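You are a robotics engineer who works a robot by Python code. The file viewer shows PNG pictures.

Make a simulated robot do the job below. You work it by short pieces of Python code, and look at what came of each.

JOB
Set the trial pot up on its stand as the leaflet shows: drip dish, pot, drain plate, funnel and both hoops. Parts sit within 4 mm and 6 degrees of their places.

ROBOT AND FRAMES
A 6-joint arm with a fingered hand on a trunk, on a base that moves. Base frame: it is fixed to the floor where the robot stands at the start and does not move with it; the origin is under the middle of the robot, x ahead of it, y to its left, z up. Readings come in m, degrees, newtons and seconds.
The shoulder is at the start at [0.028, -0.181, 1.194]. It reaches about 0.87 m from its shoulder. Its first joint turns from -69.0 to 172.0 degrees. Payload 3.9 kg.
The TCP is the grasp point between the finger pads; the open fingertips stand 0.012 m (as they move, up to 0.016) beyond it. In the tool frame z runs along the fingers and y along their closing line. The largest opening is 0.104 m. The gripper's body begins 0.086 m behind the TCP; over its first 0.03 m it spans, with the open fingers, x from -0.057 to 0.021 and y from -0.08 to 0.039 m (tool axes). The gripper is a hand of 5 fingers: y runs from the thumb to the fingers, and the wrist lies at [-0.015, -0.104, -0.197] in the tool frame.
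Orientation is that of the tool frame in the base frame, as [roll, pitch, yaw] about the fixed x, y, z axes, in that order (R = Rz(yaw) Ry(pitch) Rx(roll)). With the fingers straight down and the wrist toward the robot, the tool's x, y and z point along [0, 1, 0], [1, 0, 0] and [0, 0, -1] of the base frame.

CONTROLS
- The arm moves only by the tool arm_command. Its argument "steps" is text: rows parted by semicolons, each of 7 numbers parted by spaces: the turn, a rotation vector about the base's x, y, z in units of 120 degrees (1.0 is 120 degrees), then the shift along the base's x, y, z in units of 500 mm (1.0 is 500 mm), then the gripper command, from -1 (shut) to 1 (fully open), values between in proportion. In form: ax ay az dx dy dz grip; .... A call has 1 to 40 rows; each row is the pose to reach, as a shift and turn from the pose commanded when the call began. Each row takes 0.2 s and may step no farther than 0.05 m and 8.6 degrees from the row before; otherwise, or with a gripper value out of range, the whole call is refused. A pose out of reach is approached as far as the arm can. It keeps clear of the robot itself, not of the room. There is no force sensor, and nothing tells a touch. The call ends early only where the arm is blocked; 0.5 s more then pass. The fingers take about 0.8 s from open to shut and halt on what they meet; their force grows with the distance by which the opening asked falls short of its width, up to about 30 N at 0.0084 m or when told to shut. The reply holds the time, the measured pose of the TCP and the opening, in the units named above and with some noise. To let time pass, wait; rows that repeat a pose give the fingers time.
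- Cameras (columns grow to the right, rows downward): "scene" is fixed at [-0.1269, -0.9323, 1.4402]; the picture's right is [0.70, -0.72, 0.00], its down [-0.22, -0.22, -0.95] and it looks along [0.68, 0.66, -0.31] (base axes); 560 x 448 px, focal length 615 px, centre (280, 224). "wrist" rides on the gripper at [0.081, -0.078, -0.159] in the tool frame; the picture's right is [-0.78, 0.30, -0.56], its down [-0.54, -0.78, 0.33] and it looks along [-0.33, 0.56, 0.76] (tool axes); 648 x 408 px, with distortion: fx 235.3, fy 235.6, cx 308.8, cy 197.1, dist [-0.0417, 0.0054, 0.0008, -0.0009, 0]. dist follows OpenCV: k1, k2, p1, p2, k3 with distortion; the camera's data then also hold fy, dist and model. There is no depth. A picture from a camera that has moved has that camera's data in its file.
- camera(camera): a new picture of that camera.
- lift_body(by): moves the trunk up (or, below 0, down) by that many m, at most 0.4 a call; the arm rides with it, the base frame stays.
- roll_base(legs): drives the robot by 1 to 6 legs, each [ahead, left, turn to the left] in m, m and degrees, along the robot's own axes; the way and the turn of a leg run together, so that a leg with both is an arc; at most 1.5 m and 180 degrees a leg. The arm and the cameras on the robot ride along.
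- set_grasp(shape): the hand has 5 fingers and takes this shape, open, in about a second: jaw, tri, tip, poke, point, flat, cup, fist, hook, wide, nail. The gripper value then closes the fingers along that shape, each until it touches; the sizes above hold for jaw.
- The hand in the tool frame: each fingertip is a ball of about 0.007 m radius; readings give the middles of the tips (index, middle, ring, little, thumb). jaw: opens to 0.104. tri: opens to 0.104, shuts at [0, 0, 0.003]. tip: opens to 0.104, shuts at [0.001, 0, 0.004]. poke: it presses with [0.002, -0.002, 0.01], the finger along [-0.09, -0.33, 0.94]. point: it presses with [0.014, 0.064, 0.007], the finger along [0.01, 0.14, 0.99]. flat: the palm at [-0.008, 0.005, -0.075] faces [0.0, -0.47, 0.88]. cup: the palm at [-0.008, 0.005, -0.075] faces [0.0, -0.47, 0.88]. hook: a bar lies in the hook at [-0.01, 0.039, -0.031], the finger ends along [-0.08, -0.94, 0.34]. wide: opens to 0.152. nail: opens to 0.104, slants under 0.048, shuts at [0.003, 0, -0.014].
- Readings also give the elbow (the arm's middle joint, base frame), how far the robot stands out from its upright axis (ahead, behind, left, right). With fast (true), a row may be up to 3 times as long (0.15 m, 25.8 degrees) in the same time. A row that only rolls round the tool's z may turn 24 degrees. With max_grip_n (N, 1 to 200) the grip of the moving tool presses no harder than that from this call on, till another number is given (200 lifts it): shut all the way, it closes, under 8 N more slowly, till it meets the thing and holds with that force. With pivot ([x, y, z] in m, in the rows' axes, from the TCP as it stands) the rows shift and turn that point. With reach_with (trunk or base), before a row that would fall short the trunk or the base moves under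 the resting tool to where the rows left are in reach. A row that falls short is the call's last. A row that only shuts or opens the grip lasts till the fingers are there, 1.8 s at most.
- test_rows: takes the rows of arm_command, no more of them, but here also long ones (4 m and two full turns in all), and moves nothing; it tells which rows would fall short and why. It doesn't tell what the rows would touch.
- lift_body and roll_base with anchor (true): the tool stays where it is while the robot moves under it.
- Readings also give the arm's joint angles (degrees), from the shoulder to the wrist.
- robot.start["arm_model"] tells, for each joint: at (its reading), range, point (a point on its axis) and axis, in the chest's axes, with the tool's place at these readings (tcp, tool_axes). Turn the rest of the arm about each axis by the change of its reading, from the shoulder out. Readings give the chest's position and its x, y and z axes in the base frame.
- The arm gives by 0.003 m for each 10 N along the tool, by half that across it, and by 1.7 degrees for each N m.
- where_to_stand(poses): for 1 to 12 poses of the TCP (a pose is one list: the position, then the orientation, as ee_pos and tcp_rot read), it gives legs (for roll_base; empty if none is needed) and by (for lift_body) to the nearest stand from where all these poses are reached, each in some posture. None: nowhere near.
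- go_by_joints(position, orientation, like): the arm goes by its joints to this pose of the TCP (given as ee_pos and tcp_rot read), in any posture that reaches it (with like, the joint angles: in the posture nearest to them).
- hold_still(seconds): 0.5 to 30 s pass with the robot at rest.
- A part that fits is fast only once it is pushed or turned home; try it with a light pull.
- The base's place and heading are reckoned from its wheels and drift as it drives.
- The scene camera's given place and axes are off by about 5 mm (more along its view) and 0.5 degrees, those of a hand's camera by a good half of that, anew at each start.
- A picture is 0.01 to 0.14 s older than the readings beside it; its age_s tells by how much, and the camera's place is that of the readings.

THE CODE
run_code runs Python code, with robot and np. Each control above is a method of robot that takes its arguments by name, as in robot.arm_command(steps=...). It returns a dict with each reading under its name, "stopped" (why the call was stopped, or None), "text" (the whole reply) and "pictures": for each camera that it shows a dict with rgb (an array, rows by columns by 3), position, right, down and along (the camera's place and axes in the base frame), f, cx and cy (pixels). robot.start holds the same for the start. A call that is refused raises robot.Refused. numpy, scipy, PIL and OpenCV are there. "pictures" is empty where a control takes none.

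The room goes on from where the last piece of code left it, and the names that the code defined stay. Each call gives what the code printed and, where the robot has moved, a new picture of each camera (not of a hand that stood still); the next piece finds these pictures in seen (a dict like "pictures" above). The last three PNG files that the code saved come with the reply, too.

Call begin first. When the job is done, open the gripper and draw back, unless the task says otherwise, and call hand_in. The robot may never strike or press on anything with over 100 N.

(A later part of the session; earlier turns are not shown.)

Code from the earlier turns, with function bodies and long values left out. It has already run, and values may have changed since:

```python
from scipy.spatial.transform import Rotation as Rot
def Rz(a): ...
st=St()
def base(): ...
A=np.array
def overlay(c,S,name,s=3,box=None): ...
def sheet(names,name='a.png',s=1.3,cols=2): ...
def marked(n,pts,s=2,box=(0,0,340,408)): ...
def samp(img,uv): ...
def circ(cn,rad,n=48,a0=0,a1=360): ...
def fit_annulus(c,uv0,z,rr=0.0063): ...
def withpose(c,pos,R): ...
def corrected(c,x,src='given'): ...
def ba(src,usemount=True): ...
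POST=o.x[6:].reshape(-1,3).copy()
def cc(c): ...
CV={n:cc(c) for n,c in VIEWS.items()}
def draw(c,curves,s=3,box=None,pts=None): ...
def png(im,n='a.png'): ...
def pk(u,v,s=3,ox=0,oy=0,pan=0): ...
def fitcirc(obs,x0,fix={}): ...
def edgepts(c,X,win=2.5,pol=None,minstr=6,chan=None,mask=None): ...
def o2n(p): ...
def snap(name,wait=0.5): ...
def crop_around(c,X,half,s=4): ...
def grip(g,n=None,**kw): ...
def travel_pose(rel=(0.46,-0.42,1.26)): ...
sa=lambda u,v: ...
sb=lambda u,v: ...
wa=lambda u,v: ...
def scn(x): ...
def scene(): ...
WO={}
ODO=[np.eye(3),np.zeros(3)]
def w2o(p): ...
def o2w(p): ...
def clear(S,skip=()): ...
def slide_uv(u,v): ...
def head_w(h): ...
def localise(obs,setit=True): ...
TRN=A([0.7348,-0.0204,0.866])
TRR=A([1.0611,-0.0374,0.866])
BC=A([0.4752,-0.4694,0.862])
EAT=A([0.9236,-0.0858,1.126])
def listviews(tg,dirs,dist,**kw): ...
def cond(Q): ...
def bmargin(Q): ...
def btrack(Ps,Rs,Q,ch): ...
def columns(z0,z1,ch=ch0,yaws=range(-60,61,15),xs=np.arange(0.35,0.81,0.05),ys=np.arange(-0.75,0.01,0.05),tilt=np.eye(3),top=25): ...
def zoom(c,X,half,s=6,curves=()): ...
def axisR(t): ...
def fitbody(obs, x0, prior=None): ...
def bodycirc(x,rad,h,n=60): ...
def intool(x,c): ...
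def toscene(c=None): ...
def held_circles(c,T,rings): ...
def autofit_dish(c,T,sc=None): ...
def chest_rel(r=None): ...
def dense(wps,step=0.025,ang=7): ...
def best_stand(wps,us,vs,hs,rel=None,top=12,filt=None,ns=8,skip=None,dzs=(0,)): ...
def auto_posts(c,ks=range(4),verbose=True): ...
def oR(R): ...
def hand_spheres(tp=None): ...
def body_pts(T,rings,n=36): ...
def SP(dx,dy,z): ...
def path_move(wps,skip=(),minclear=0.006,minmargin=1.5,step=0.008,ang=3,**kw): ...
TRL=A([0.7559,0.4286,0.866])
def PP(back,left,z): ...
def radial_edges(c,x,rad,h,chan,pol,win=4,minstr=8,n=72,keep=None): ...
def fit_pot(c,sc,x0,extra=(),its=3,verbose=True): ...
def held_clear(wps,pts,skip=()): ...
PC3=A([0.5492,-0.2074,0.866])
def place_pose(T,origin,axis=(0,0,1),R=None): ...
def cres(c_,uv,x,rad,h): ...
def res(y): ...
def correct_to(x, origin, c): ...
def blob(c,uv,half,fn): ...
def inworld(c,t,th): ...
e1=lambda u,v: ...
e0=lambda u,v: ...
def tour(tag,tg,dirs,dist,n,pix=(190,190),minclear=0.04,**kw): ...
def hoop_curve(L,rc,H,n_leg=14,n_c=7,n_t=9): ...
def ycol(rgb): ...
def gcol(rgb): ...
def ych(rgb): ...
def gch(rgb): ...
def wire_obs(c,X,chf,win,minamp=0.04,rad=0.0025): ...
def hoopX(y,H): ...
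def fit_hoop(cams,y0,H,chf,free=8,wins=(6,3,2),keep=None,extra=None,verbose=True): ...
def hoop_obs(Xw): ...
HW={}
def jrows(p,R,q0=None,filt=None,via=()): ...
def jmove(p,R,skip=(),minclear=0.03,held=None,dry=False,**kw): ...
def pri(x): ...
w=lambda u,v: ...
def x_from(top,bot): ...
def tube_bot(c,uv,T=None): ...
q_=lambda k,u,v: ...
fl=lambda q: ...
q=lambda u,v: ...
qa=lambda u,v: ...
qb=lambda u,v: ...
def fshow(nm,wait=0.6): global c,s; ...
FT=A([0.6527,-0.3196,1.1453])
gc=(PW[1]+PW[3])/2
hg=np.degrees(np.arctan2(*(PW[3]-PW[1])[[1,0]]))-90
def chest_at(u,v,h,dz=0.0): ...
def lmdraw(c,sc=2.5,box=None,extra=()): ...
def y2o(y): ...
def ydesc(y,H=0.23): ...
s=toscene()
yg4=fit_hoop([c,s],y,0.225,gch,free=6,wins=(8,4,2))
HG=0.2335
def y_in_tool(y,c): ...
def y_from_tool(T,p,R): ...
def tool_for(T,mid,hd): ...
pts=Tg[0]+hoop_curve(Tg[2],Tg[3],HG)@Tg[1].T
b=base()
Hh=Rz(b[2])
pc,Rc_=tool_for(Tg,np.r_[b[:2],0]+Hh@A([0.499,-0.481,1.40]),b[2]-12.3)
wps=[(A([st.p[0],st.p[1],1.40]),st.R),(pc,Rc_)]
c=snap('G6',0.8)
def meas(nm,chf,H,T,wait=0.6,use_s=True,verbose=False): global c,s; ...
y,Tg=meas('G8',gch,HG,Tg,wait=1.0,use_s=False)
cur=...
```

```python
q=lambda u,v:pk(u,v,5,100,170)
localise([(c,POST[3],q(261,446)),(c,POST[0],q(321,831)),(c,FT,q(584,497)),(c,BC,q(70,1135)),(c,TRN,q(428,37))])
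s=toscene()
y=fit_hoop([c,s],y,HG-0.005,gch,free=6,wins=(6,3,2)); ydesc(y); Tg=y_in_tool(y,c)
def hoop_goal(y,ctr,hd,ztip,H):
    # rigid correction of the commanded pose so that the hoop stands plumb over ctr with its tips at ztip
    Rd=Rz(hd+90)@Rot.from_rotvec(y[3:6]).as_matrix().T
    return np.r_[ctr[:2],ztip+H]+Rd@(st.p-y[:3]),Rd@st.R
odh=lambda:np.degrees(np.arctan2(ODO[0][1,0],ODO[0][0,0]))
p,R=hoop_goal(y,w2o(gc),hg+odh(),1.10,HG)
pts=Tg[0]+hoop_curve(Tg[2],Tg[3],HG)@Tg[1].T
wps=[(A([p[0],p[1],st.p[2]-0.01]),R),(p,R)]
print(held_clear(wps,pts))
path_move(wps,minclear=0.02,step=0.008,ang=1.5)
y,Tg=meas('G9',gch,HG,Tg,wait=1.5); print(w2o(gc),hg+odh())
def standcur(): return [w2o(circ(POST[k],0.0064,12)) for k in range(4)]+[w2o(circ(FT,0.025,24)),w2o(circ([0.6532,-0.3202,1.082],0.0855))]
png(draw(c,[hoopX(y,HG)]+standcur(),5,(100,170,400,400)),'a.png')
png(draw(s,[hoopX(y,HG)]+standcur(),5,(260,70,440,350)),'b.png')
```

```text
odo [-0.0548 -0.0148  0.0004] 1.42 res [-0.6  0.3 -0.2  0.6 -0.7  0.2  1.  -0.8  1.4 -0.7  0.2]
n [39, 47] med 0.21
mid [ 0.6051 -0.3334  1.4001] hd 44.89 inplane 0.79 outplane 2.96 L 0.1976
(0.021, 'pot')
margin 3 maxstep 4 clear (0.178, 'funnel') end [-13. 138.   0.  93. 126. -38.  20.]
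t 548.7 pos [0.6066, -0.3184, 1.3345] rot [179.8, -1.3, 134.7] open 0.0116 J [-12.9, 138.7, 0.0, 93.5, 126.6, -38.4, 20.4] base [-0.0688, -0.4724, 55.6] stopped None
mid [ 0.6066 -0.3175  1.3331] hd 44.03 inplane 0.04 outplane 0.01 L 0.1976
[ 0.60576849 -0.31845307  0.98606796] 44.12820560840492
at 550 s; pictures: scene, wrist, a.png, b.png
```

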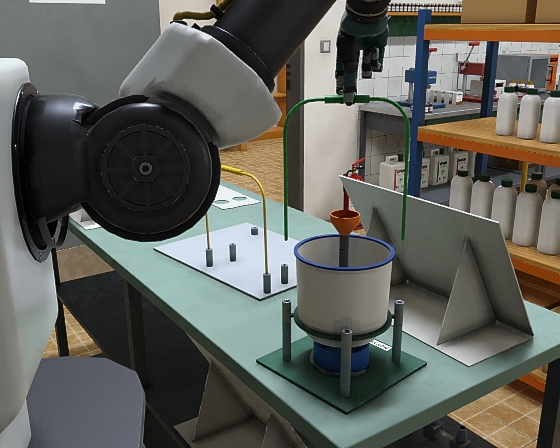

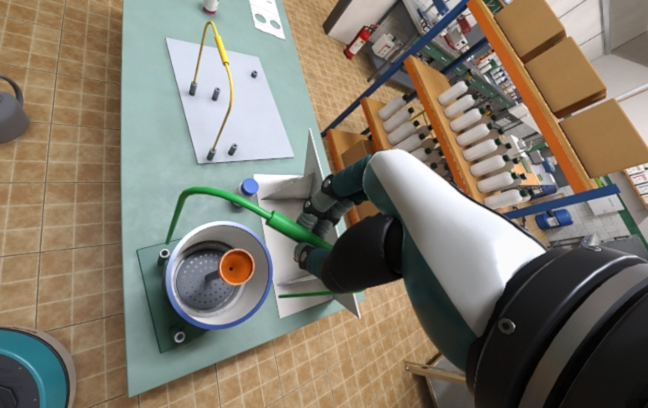

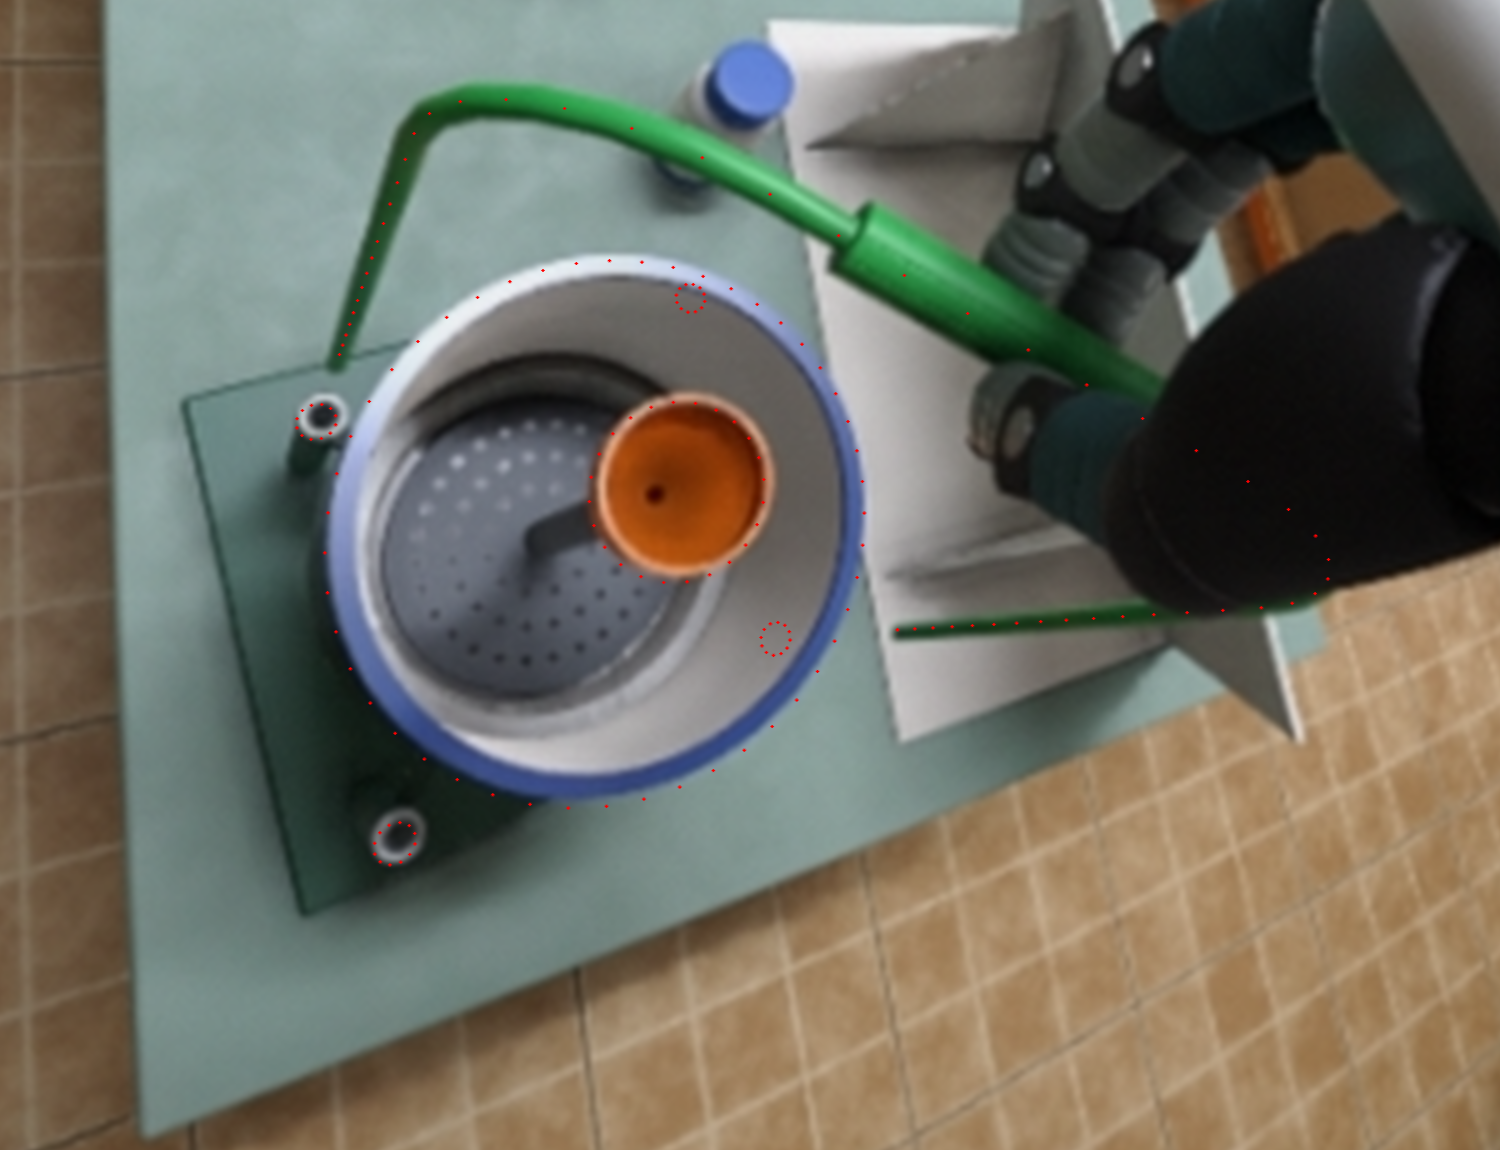

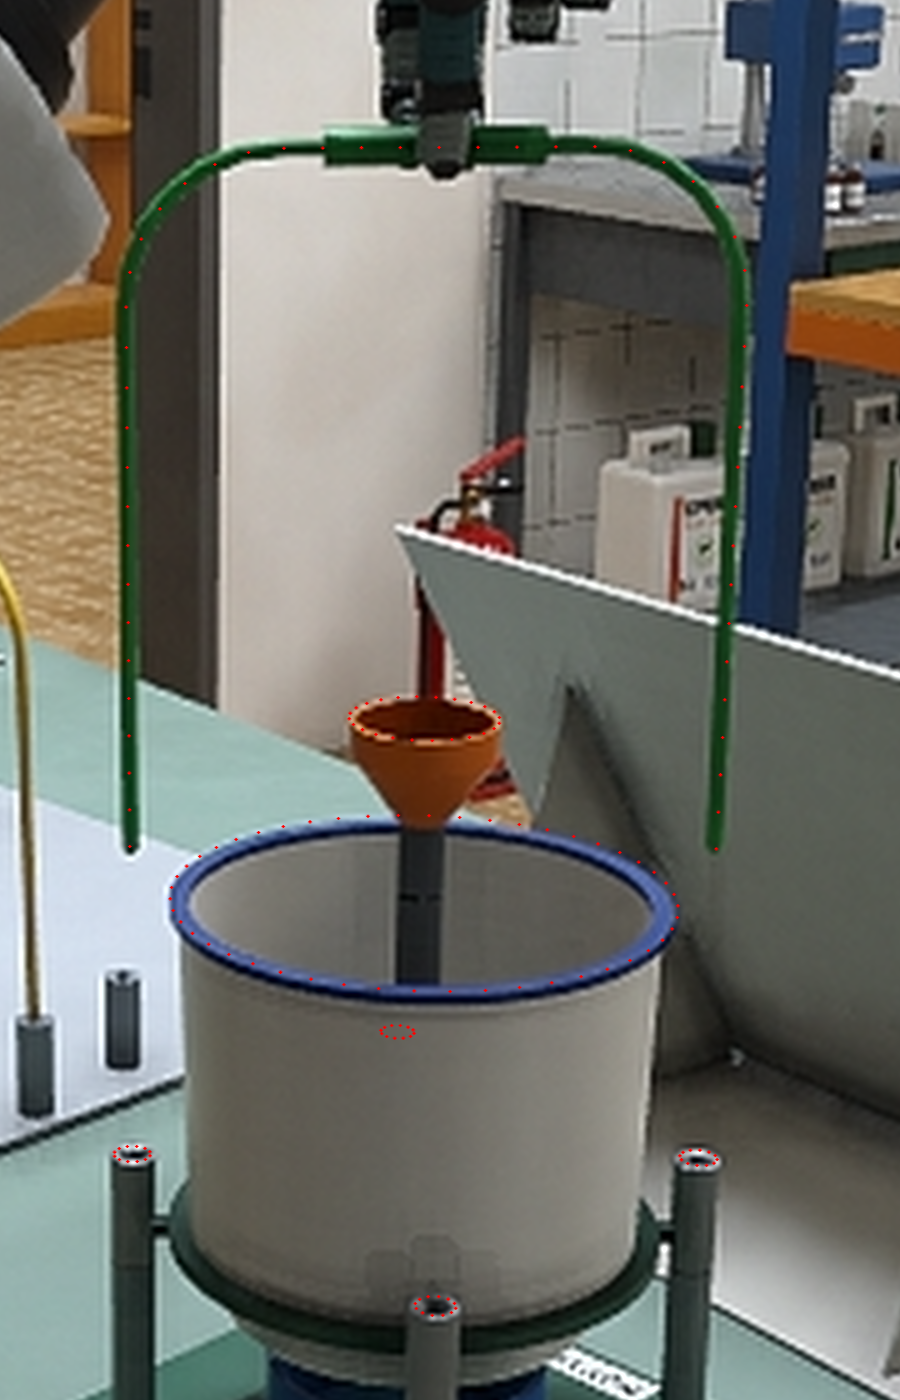

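```python
localise([(c,POST[3],q(323,416)),(c,POST[0],q(398,837)),(c,FT,q(683,484)),(c,BC,q(143,1139)),(c,TRL,pk(166,38,1)),(c,TRN,pk(197,164,1))][:4])
s=toscene()
y=fit_hoop([c,s],y,HG-0.005,gch,free=6,wins=(4,3,2)); ydesc(y); Tg=y_in_tool(y,c); print(w2o(gc),hg+odh())
p,R=hoop_goal(y,w2o(gc),hg+odh(),1.016,HG)
path_move([(p+[0,0,0.08],R),(p,R)],minclear=0.02,step=0.006,ang=1.0)
y,Tg=meas('G10',gch,HG,Tg,wait=1.5)
png(draw(c,[hoopX(y,HG)]+standcur(),5,(100,170,400,400)),'a.png')
png(draw(s,[hoopX(y,HG)]+standcur(),10,(270,230,420,345)),'b.png')
```

```text
odo [-0.0507 -0.0088  0.0004] 0.96 res [-0.3  0.  -0.3  0.1  0.2  0.3  0.2 -0.6  0.2]
n [40, 50] med 0.2
mid [ 0.6068 -0.3174  1.3332] hd 44.20 inplane 0.10 outplane -0.15 L 0.1976
[ 0.60738003 -0.31776735  0.98599148] 43.66797067042505
margin 10 maxstep 4 clear (0.094, 'funnel') end [-15. 126.   0. 103. 100. -34.  38.]
t 553.6 pos [0.6068, -0.3181, 1.252] rot [179.4, -1.4, 134.3] open 0.0116 J [-15.5, 127.1, 0.0, 103.0, 99.9, -33.5, 38.9] base [-0.0688, -0.4724, 55.6] stopped None
mid [ 0.6068 -0.3189  1.2497] hd 43.50 inplane -0.22 outplane -0.12 L 0.1976
at 555 s; pictures: scene, wrist, a.png, b.png
```

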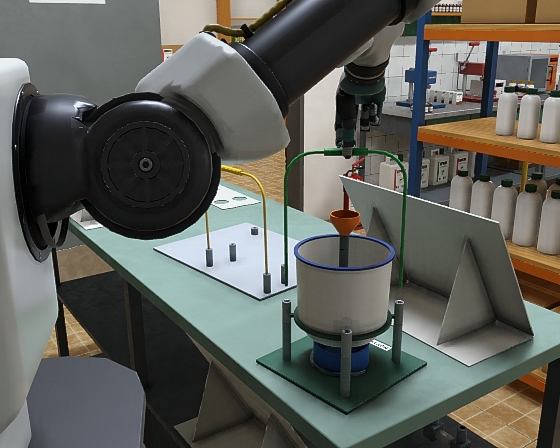

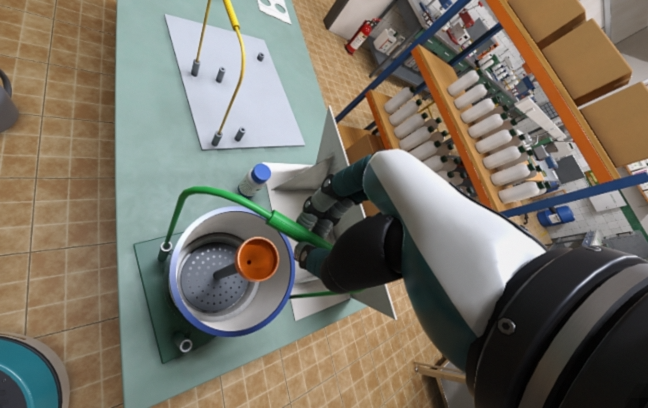

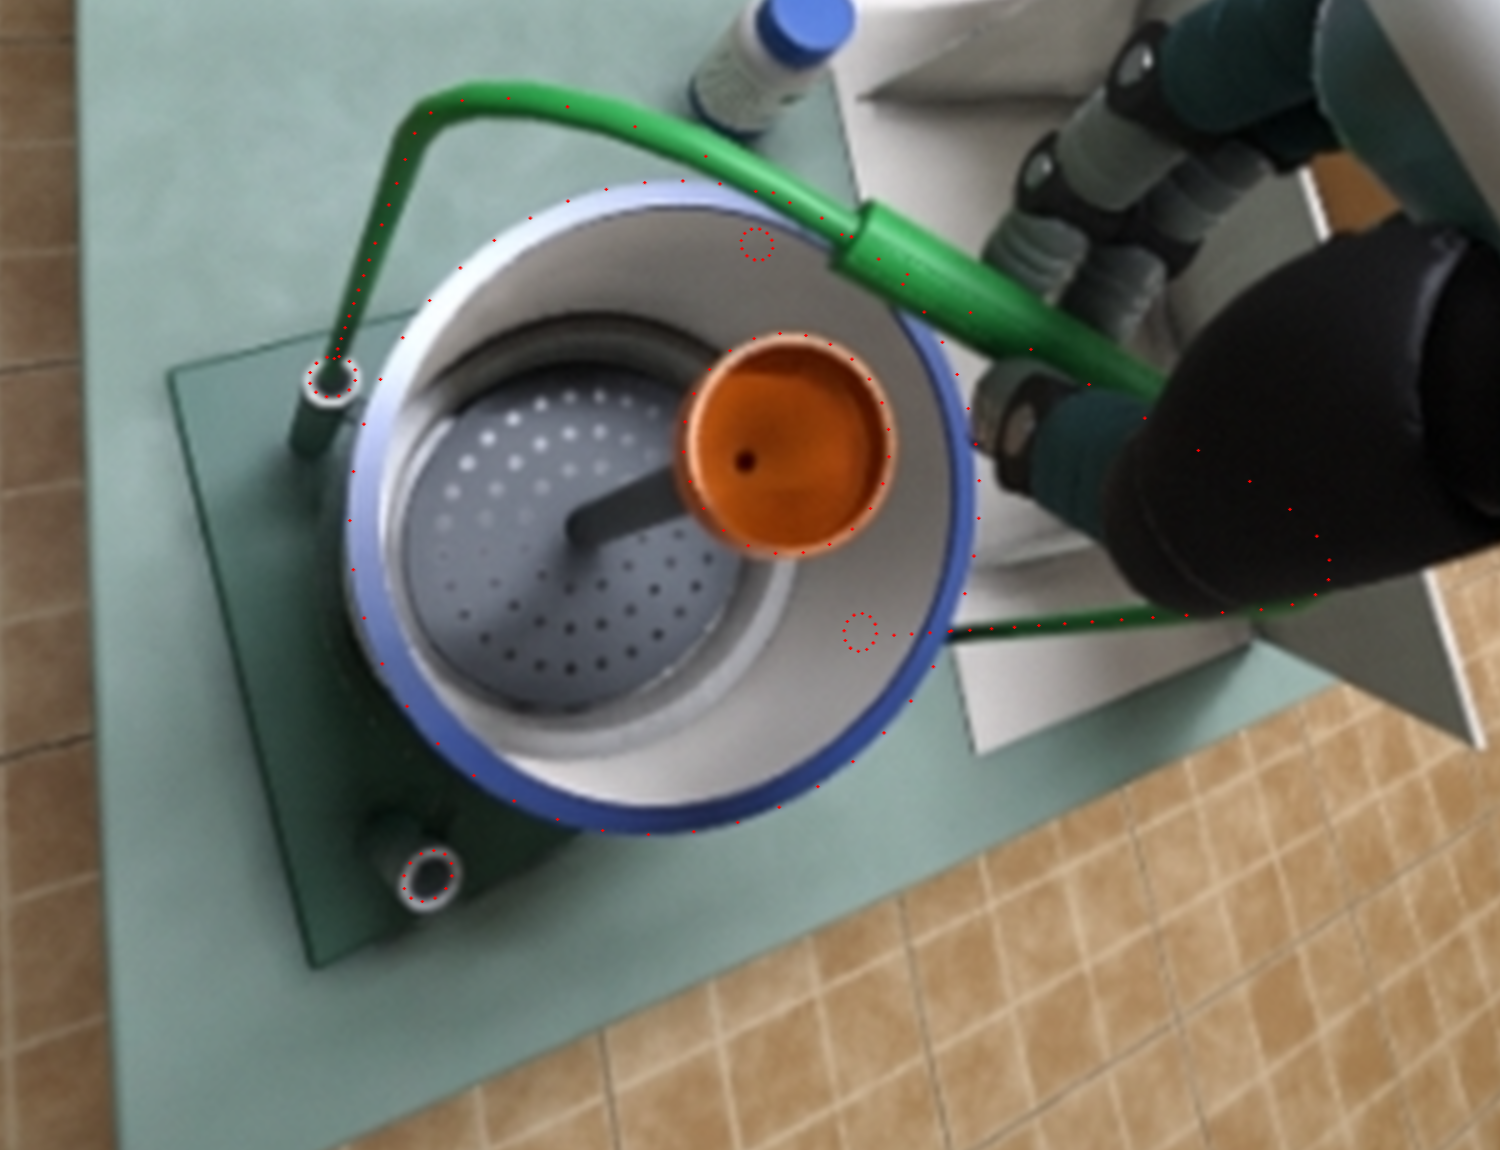

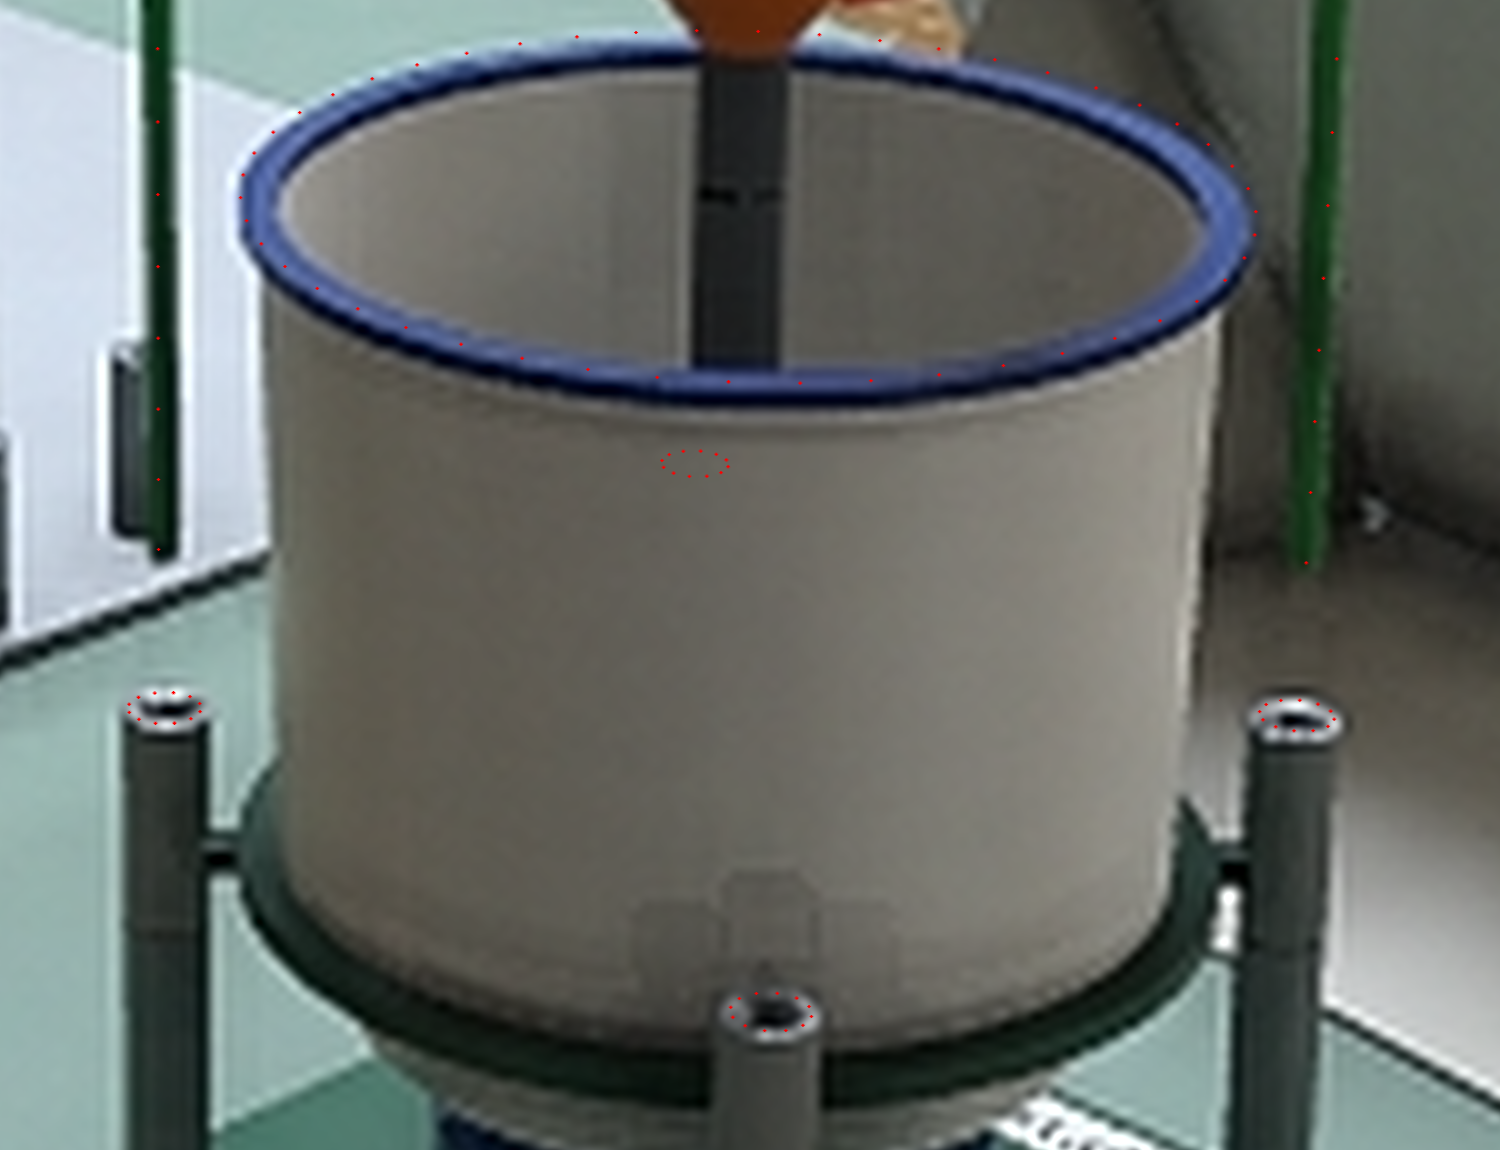

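```python
png(draw(c,[w2o(circ(X,0.003,6)) for X in (TRN,TRR,TRL,EAT,PC3)],6,(140,0,360,180)),'a.png')
def tipoff(y,H,ks):
    X=hoopX(y,H); R=Rz(np.degrees(np.arctan2(*(w2o(POST[ks[1]])-w2o(POST[ks[0]]))[[1,0]])))
    for e,k in zip((X[0],X[-1]),ks): print('post',k,'along,across,up mm',(R.T@(e-w2o(POST[k]))*1000).round(1))
base_obs=[(c,POST[3],q(332,381)),(c,POST[0],q(431,878)),(c,FT,q(791,445))]
localise(base_obs); s=toscene()
y=fit_hoop([c,s],y,HG-0.005,gch,free=6,wins=(4,3,2),keep=lambda cc_,l,uv:not(cc_['f']<400 and l[0]<0 and l[2]<-0.19)); ydesc(y); tipoff(y,HG,(1,3))
```

```text
odo [-0.0525 -0.0137 -0.0003] 1.3 res [ 0.  -0.  -0.1  0.2  0.1 -0.2 -0.1]
n [36, 50] med 0.24
mid [ 0.6072 -0.3182  1.2488] hd 43.68 inplane -0.04 outplane -0.57 L 0.1976
post 1 along,across,up mm [ 0.4  2.7 29.7]
post 3 along,across,up mm [ 1.   1.6 30.1]
at 555 s; pictures: a.png
```

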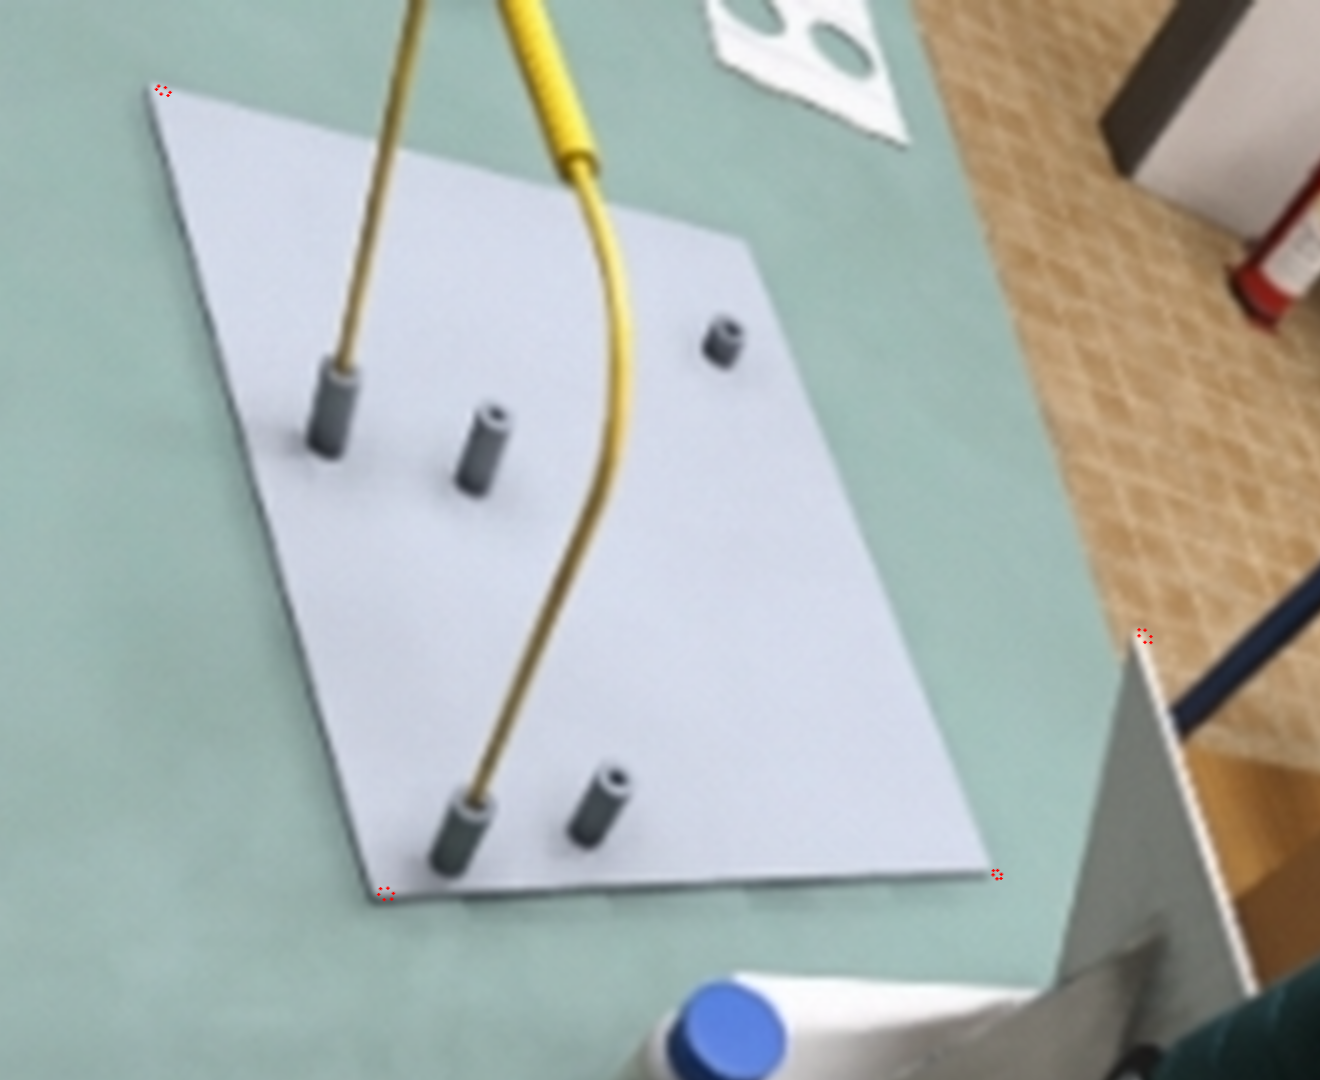

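```python
q6=lambda u,v:pk(u,v,6,140,0)
localise(base_obs+[(c,TRN,q6(375,897)),(c,TRR,q6(991,873)),(c,TRL,q6(150,85))]); s=toscene()
kp=lambda cc_,l,uv:not(cc_['f']<400 and l[0]<0 and l[2]<-0.17)
y=fit_hoop([c,s],y,HG-0.005,gch,free=6,wins=(4,3,2),keep=kp); ydesc(y); tipoff(y,HG,(1,3))
yw=fit_hoop([c],y,HG-0.005,gch,free=6,wins=(4,3,2),keep=kp); ydesc(yw); tipoff(yw,HG,(1,3))
X=hoopX(y,HG); tipmid=(X[0]+X[-1])/2; goal=w2o(gc)+[0,0,0.009]
Rd=Rz(hg+odh()-ydesc(y))
p=goal+Rd@(st.p-tipmid); print(p-st.p)
path_move([(p,Rd@st.R)],minclear=0.02,step=0.005,ang=1.0)
c=snap('G11',1.2); s=toscene()
def hshow(ks=(3,1)):
    a,o=zoom(c,w2o(POST[ks[0]]),20,14); b1,o1=zoom(s,w2o(POST[ks[0]]),20,14); b2,o2=zoom(s,w2o(POST[ks[1]]),20,14); print(o,o1,o2,st.p.round(4),(c['ee']-st.p).round(4))
    png(np.hstack([a,b1,b2]),'b.png')
hshow()
png(draw(c,standcur(),5,(100,170,400,400)),'a.png')
```

```text
odo [-0.0533 -0.0151 -0.0001] 1.43 res [-0.2  0.1 -0.   0.3 -0.  -0.2  0.7 -0.3  0.1 -0.3 -0.2  0.5 -0.1]
n [35, 50] med 0.22
mid [ 0.6071 -0.3184  1.2489] hd 43.59 inplane -0.10 outplane -0.41 L 0.1976
post 1 along,across,up mm [ 0.4  2.6 29.6]
post 3 along,across,up mm [ 1.   0.7 30.2]
n [34] med 0.1
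mid [ 0.6067 -0.3195  1.2528] hd 44.17 inplane -0.13 outplane -0.28 L 0.1976
post 1 along,across,up mm [ 0.   2.1 33.5]
post 3 along,across,up mm [ 0.7  2.2 34.2]
mid [ 0.6071 -0.3184  1.2489] hd 43.59 inplane -0.10 outplane -0.41 L 0.1976
[ 0.00169739  0.00061584 -0.02091132]
margin 21 maxstep 2 clear (0.074, 'funnel') end [-18. 125.   0. 103.  96. -32.  40.]
t 556.4 pos [0.6098, -0.3185, 1.2303] rot [179.5, -1.4, 135.0] open 0.0117 J [-17.7, 125.6, 0.0, 103.5, 96.1, -31.7, 40.8] base [-0.0688, -0.4724, 55.6] stopped None
(145, 223) (265, 280) (379, 281) [ 0.6078 -0.3198  1.2306] [ 0.0019  0.001  -0.0003]
at 558 s; pictures: scene, wrist, b.png, a.png
```

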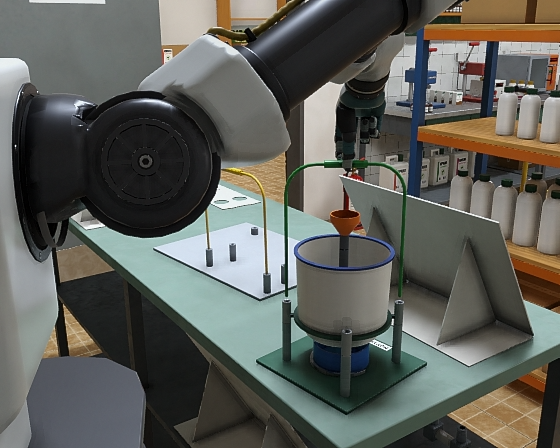

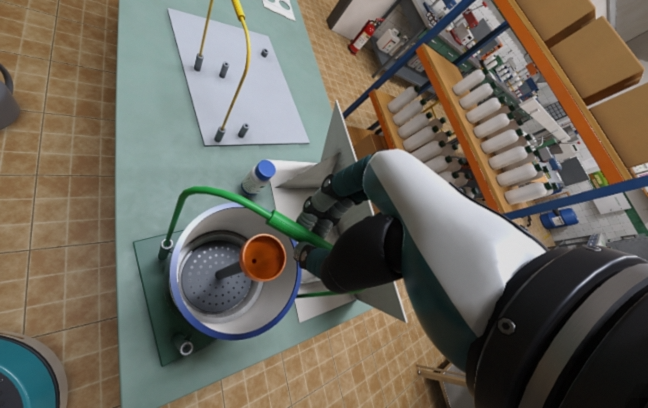

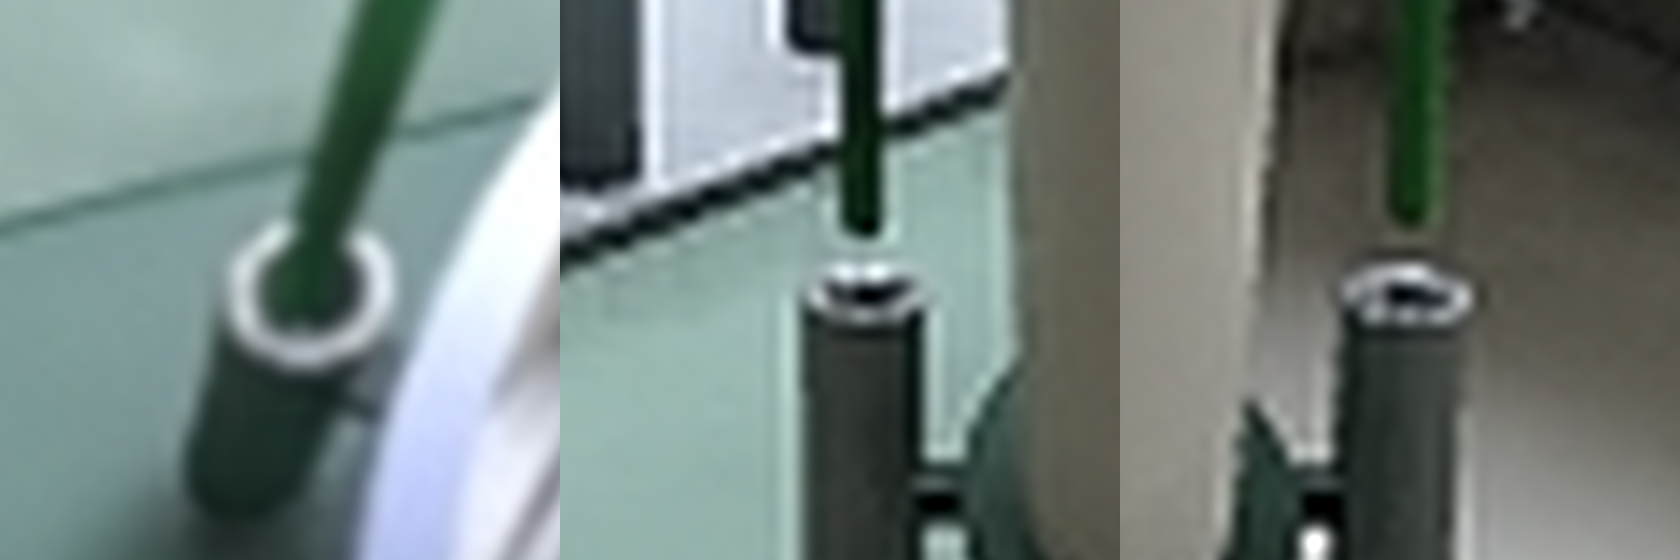

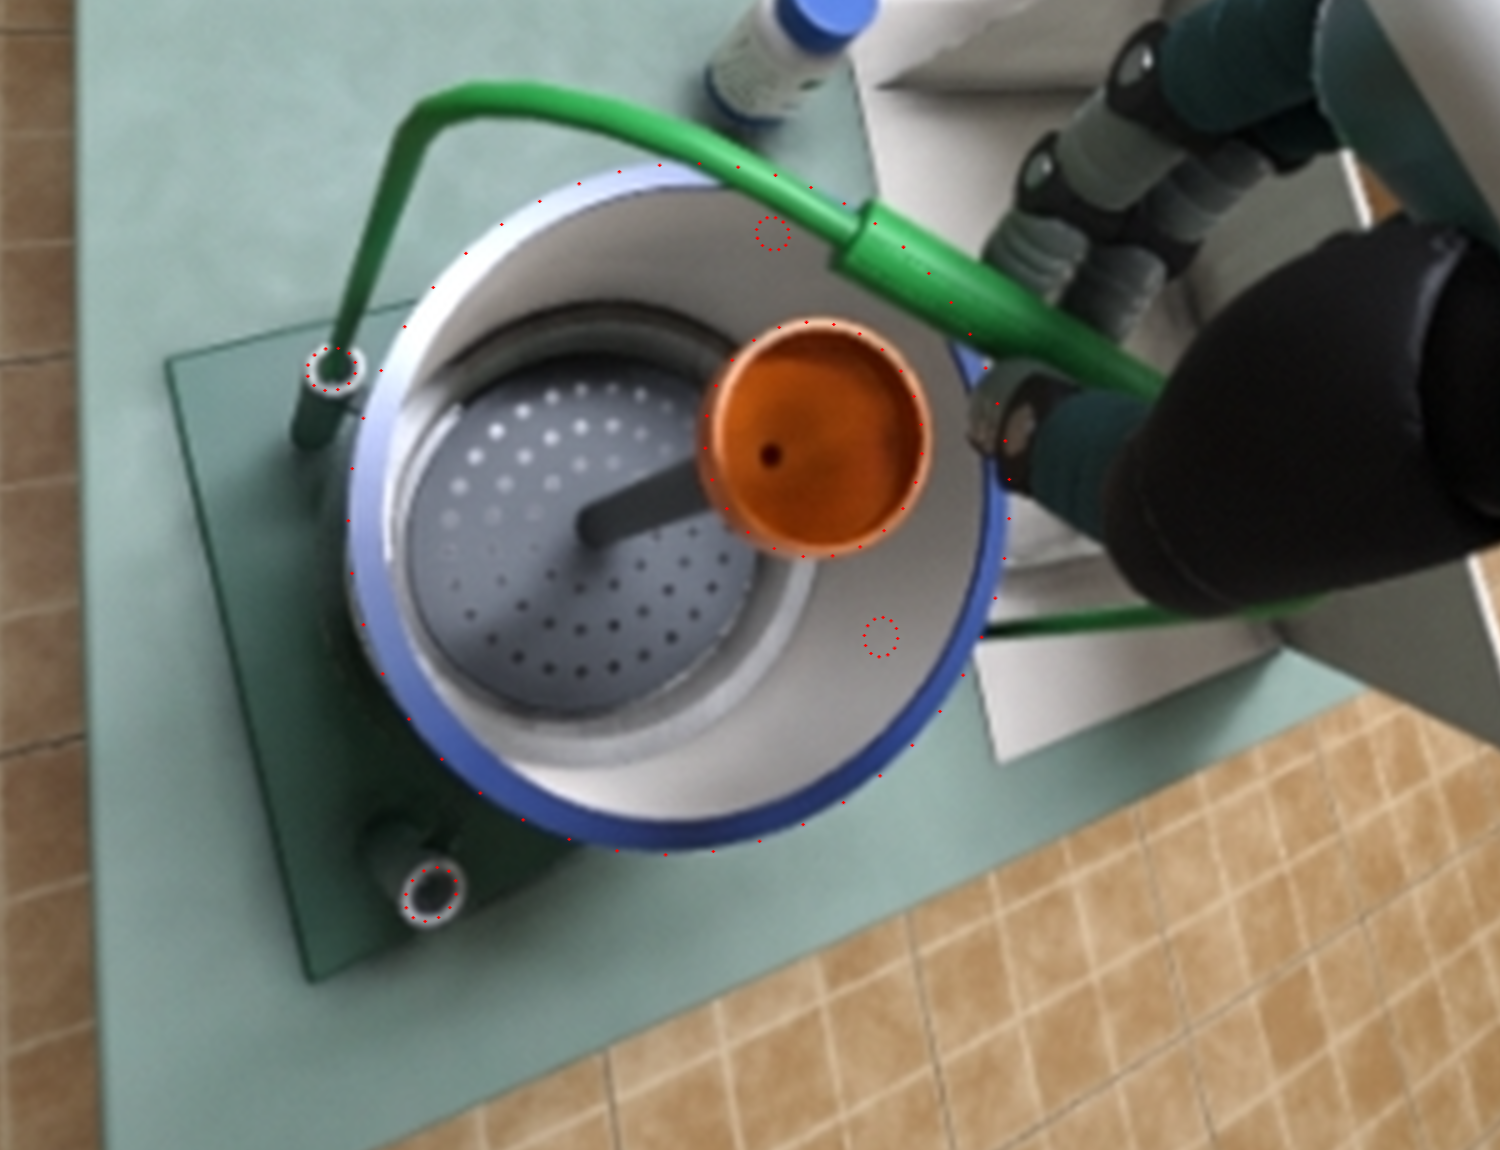

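```python
localise([(c,POST[3],pk(310,288,14,145,223)),(c,POST[0],q(433,891)),(c,FT,q(820,436))]); s=toscene()
y0=y_from_tool(y_in_tool(y,CV['G10']),c['ee'],c['Rt'])
y=fit_hoop([c,s],y0,HG-0.005,gch,free=6,wins=(4,3,2),keep=kp); ydesc(y); tipoff(y,HG,(1,3))
yw=fit_hoop([c],y,HG-0.005,gch,free=6,wins=(4,3,2),keep=kp); ydesc(yw); tipoff(yw,HG,(1,3))
a,o=zoom(c,w2o(POST[3]),20,20,[hoopX(y,HG)]); b,o=zoom(c,w2o(POST[1])+[0,0,0.05],40,10,[hoopX(y,HG),w2o(POST[1]+np.outer(np.arange(0,0.2,0.02),[0,0,1]))]); png(np.hstack([a,b]),'a.png')
```

```text
odo [-0.0514 -0.0128 -0.0005] 1.22 res [-0.1  0.  -0.1  0.2  0.3 -0.2 -0.2]
n [35, 50] med 0.22
mid [ 0.6093 -0.3176  1.2281] hd 44.10 inplane -0.07 outplane -0.59 L 0.1976
post 1 along,across,up mm [-0.1  0.3  9.2]
post 3 along,across,up mm [0.6 0.9 9.7]
n [35] med 0.06
mid [ 0.6088 -0.319   1.2335] hd 44.90 inplane -0.08 outplane -0.45 L 0.1976
post 1 along,across,up mm [-0.7 -0.3 14.6]
post 3 along,across,up mm [-0.1  3.1 15.2]
at 558 s; pictures: a.png
```

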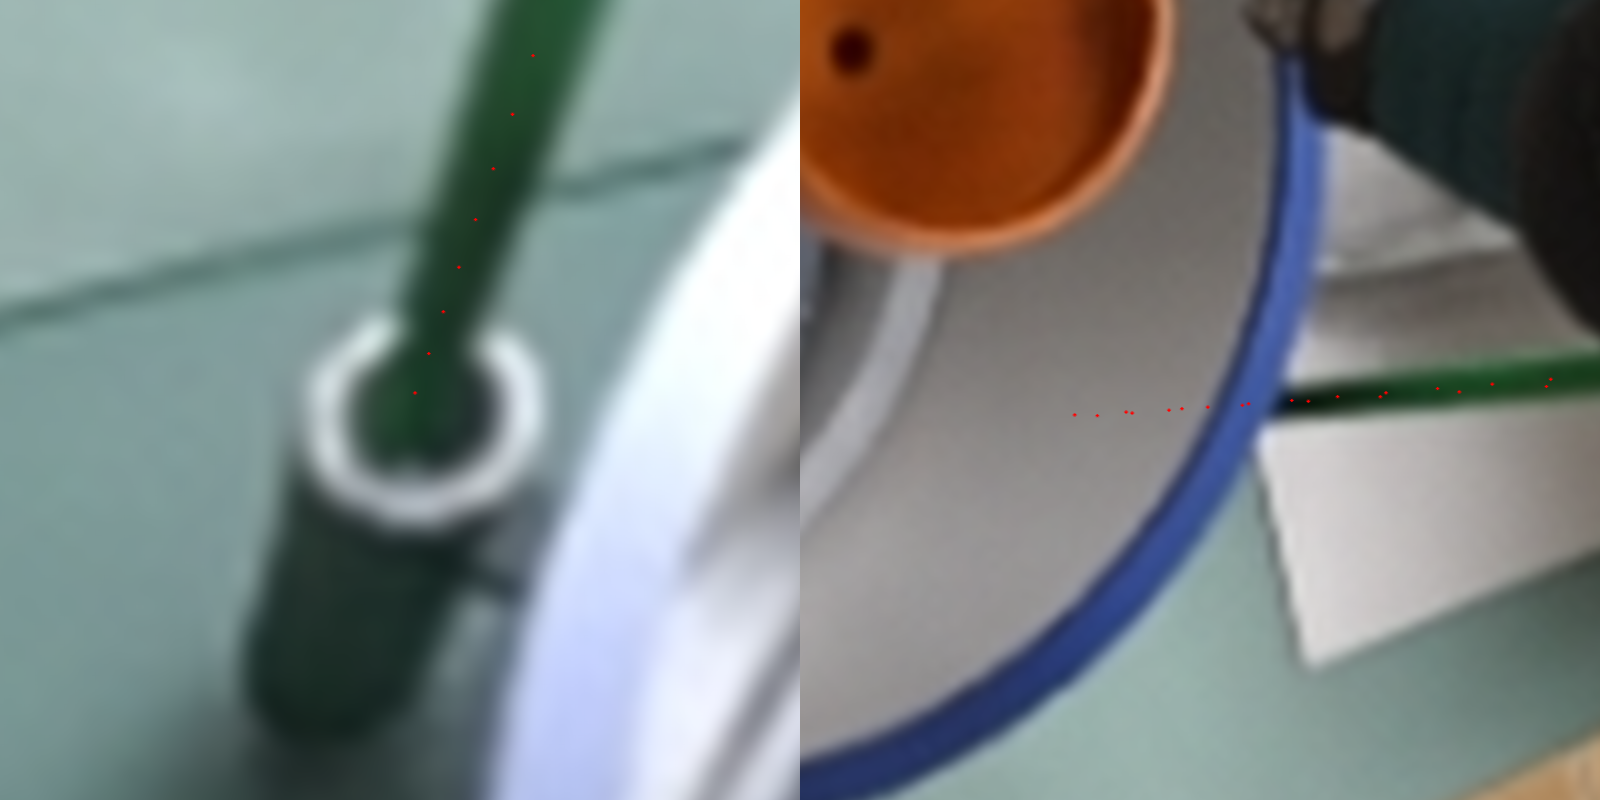

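```python
fw=Rz(hg+odh())@A([1,0,0])
path_move([(st.p+fw*0.001+[0,0,-0.003],st.R),(st.p+fw*0.001+[0,0,-0.015],st.R)],minclear=0.01,step=0.002)
c=snap('G12',0.8); s=toscene(); hshow()
y0=y_from_tool(y_in_tool(y,CV['G11']),c['ee'],c['Rt'])
y2=fit_hoop([c,s],y0,HG-0.02,gch,free=6,wins=(4,3,2),keep=kp); ydesc(y2); tipoff(y2,HG,(1,3))
```

```text
margin 22 maxstep 3 clear (0.059, 'funnel') end [-19. 123.   0. 104.  93. -31.  42.]
t 559.4 pos [0.6092, -0.3183, 1.2172] rot [179.5, -1.4, 134.8] open 0.0115 J [-19.2, 124.2, 0.0, 104.0, 92.4, -30.7, 43.4] base [-0.0688, -0.4724, 55.6] stopped None
(147, 220) (265, 280) (379, 281) [ 0.6085 -0.3191  1.2156] [0.0007 0.0006 0.0016]
n [32, 50] med 0.19
mid [ 0.6091 -0.3178  1.2132] hd 43.96 inplane -0.14 outplane -0.16 L 0.1976
post 1 along,across,up mm [ 0.2 -0.9 -5.8]
post 3 along,across,up mm [ 0.8 -0.7 -5. ]
at 560 s; pictures: scene, wrist, b.png
```

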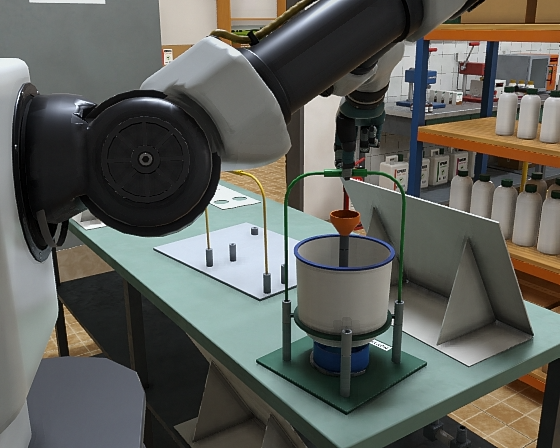

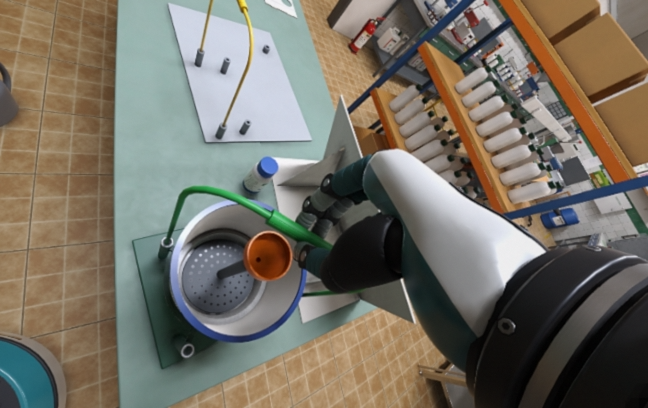

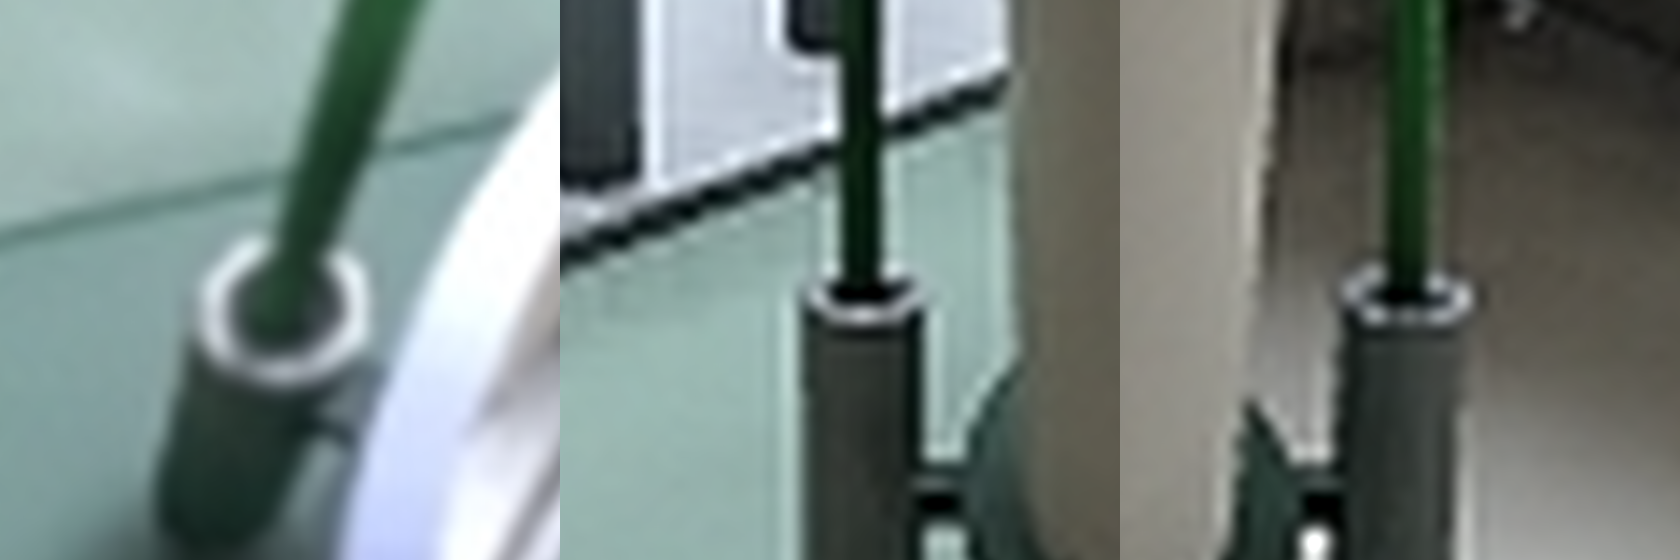

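```python
path_move([(st.p+[0,0,-0.036],st.R)],minclear=0.005,step=0.004)
c=snap('G13',0.6); s=toscene()
y0=y_from_tool(y_in_tool(y2,CV['G12']),c['ee'],c['Rt'])
kp2=lambda cc_,l,uv:not(cc_['f']<400 and l[0]<0 and l[2]<-0.13)
y3=fit_hoop([c,s],y0,HG-0.05,gch,free=6,wins=(4,3,2),keep=kp2); ydesc(y3); tipoff(y3,HG,(1,3)); print(st.p,c['ee']-st.p)
png(draw(s,[],6,(270,160,420,370)),'b.png')
```

```text
margin 25 maxstep 3 clear (0.023, 'funnel') end [-23. 120.   0. 105.  84. -29.  49.]
t 562.3 pos [0.6107, -0.3174, 1.1824] rot [179.4, -1.4, 134.8] open 0.0115 J [-23.0, 121.3, 0.0, 104.8, 83.4, -28.5, 49.4] base [-0.0688, -0.4724, 55.6] stopped None
n [31, 50] med 0.24
mid [ 0.6101 -0.3168  1.1792] hd 43.72 inplane -0.31 outplane -0.39 L 0.1976
post 1 along,across,up mm [  1.   -0.9 -40.1]
post 3 along,across,up mm [  1.6  -1.6 -38.7]
[ 0.60847211 -0.3191489   1.17957562] [0.00192789 0.0014489  0.00272438]
at 563 s; pictures: scene, wrist, b.png
```

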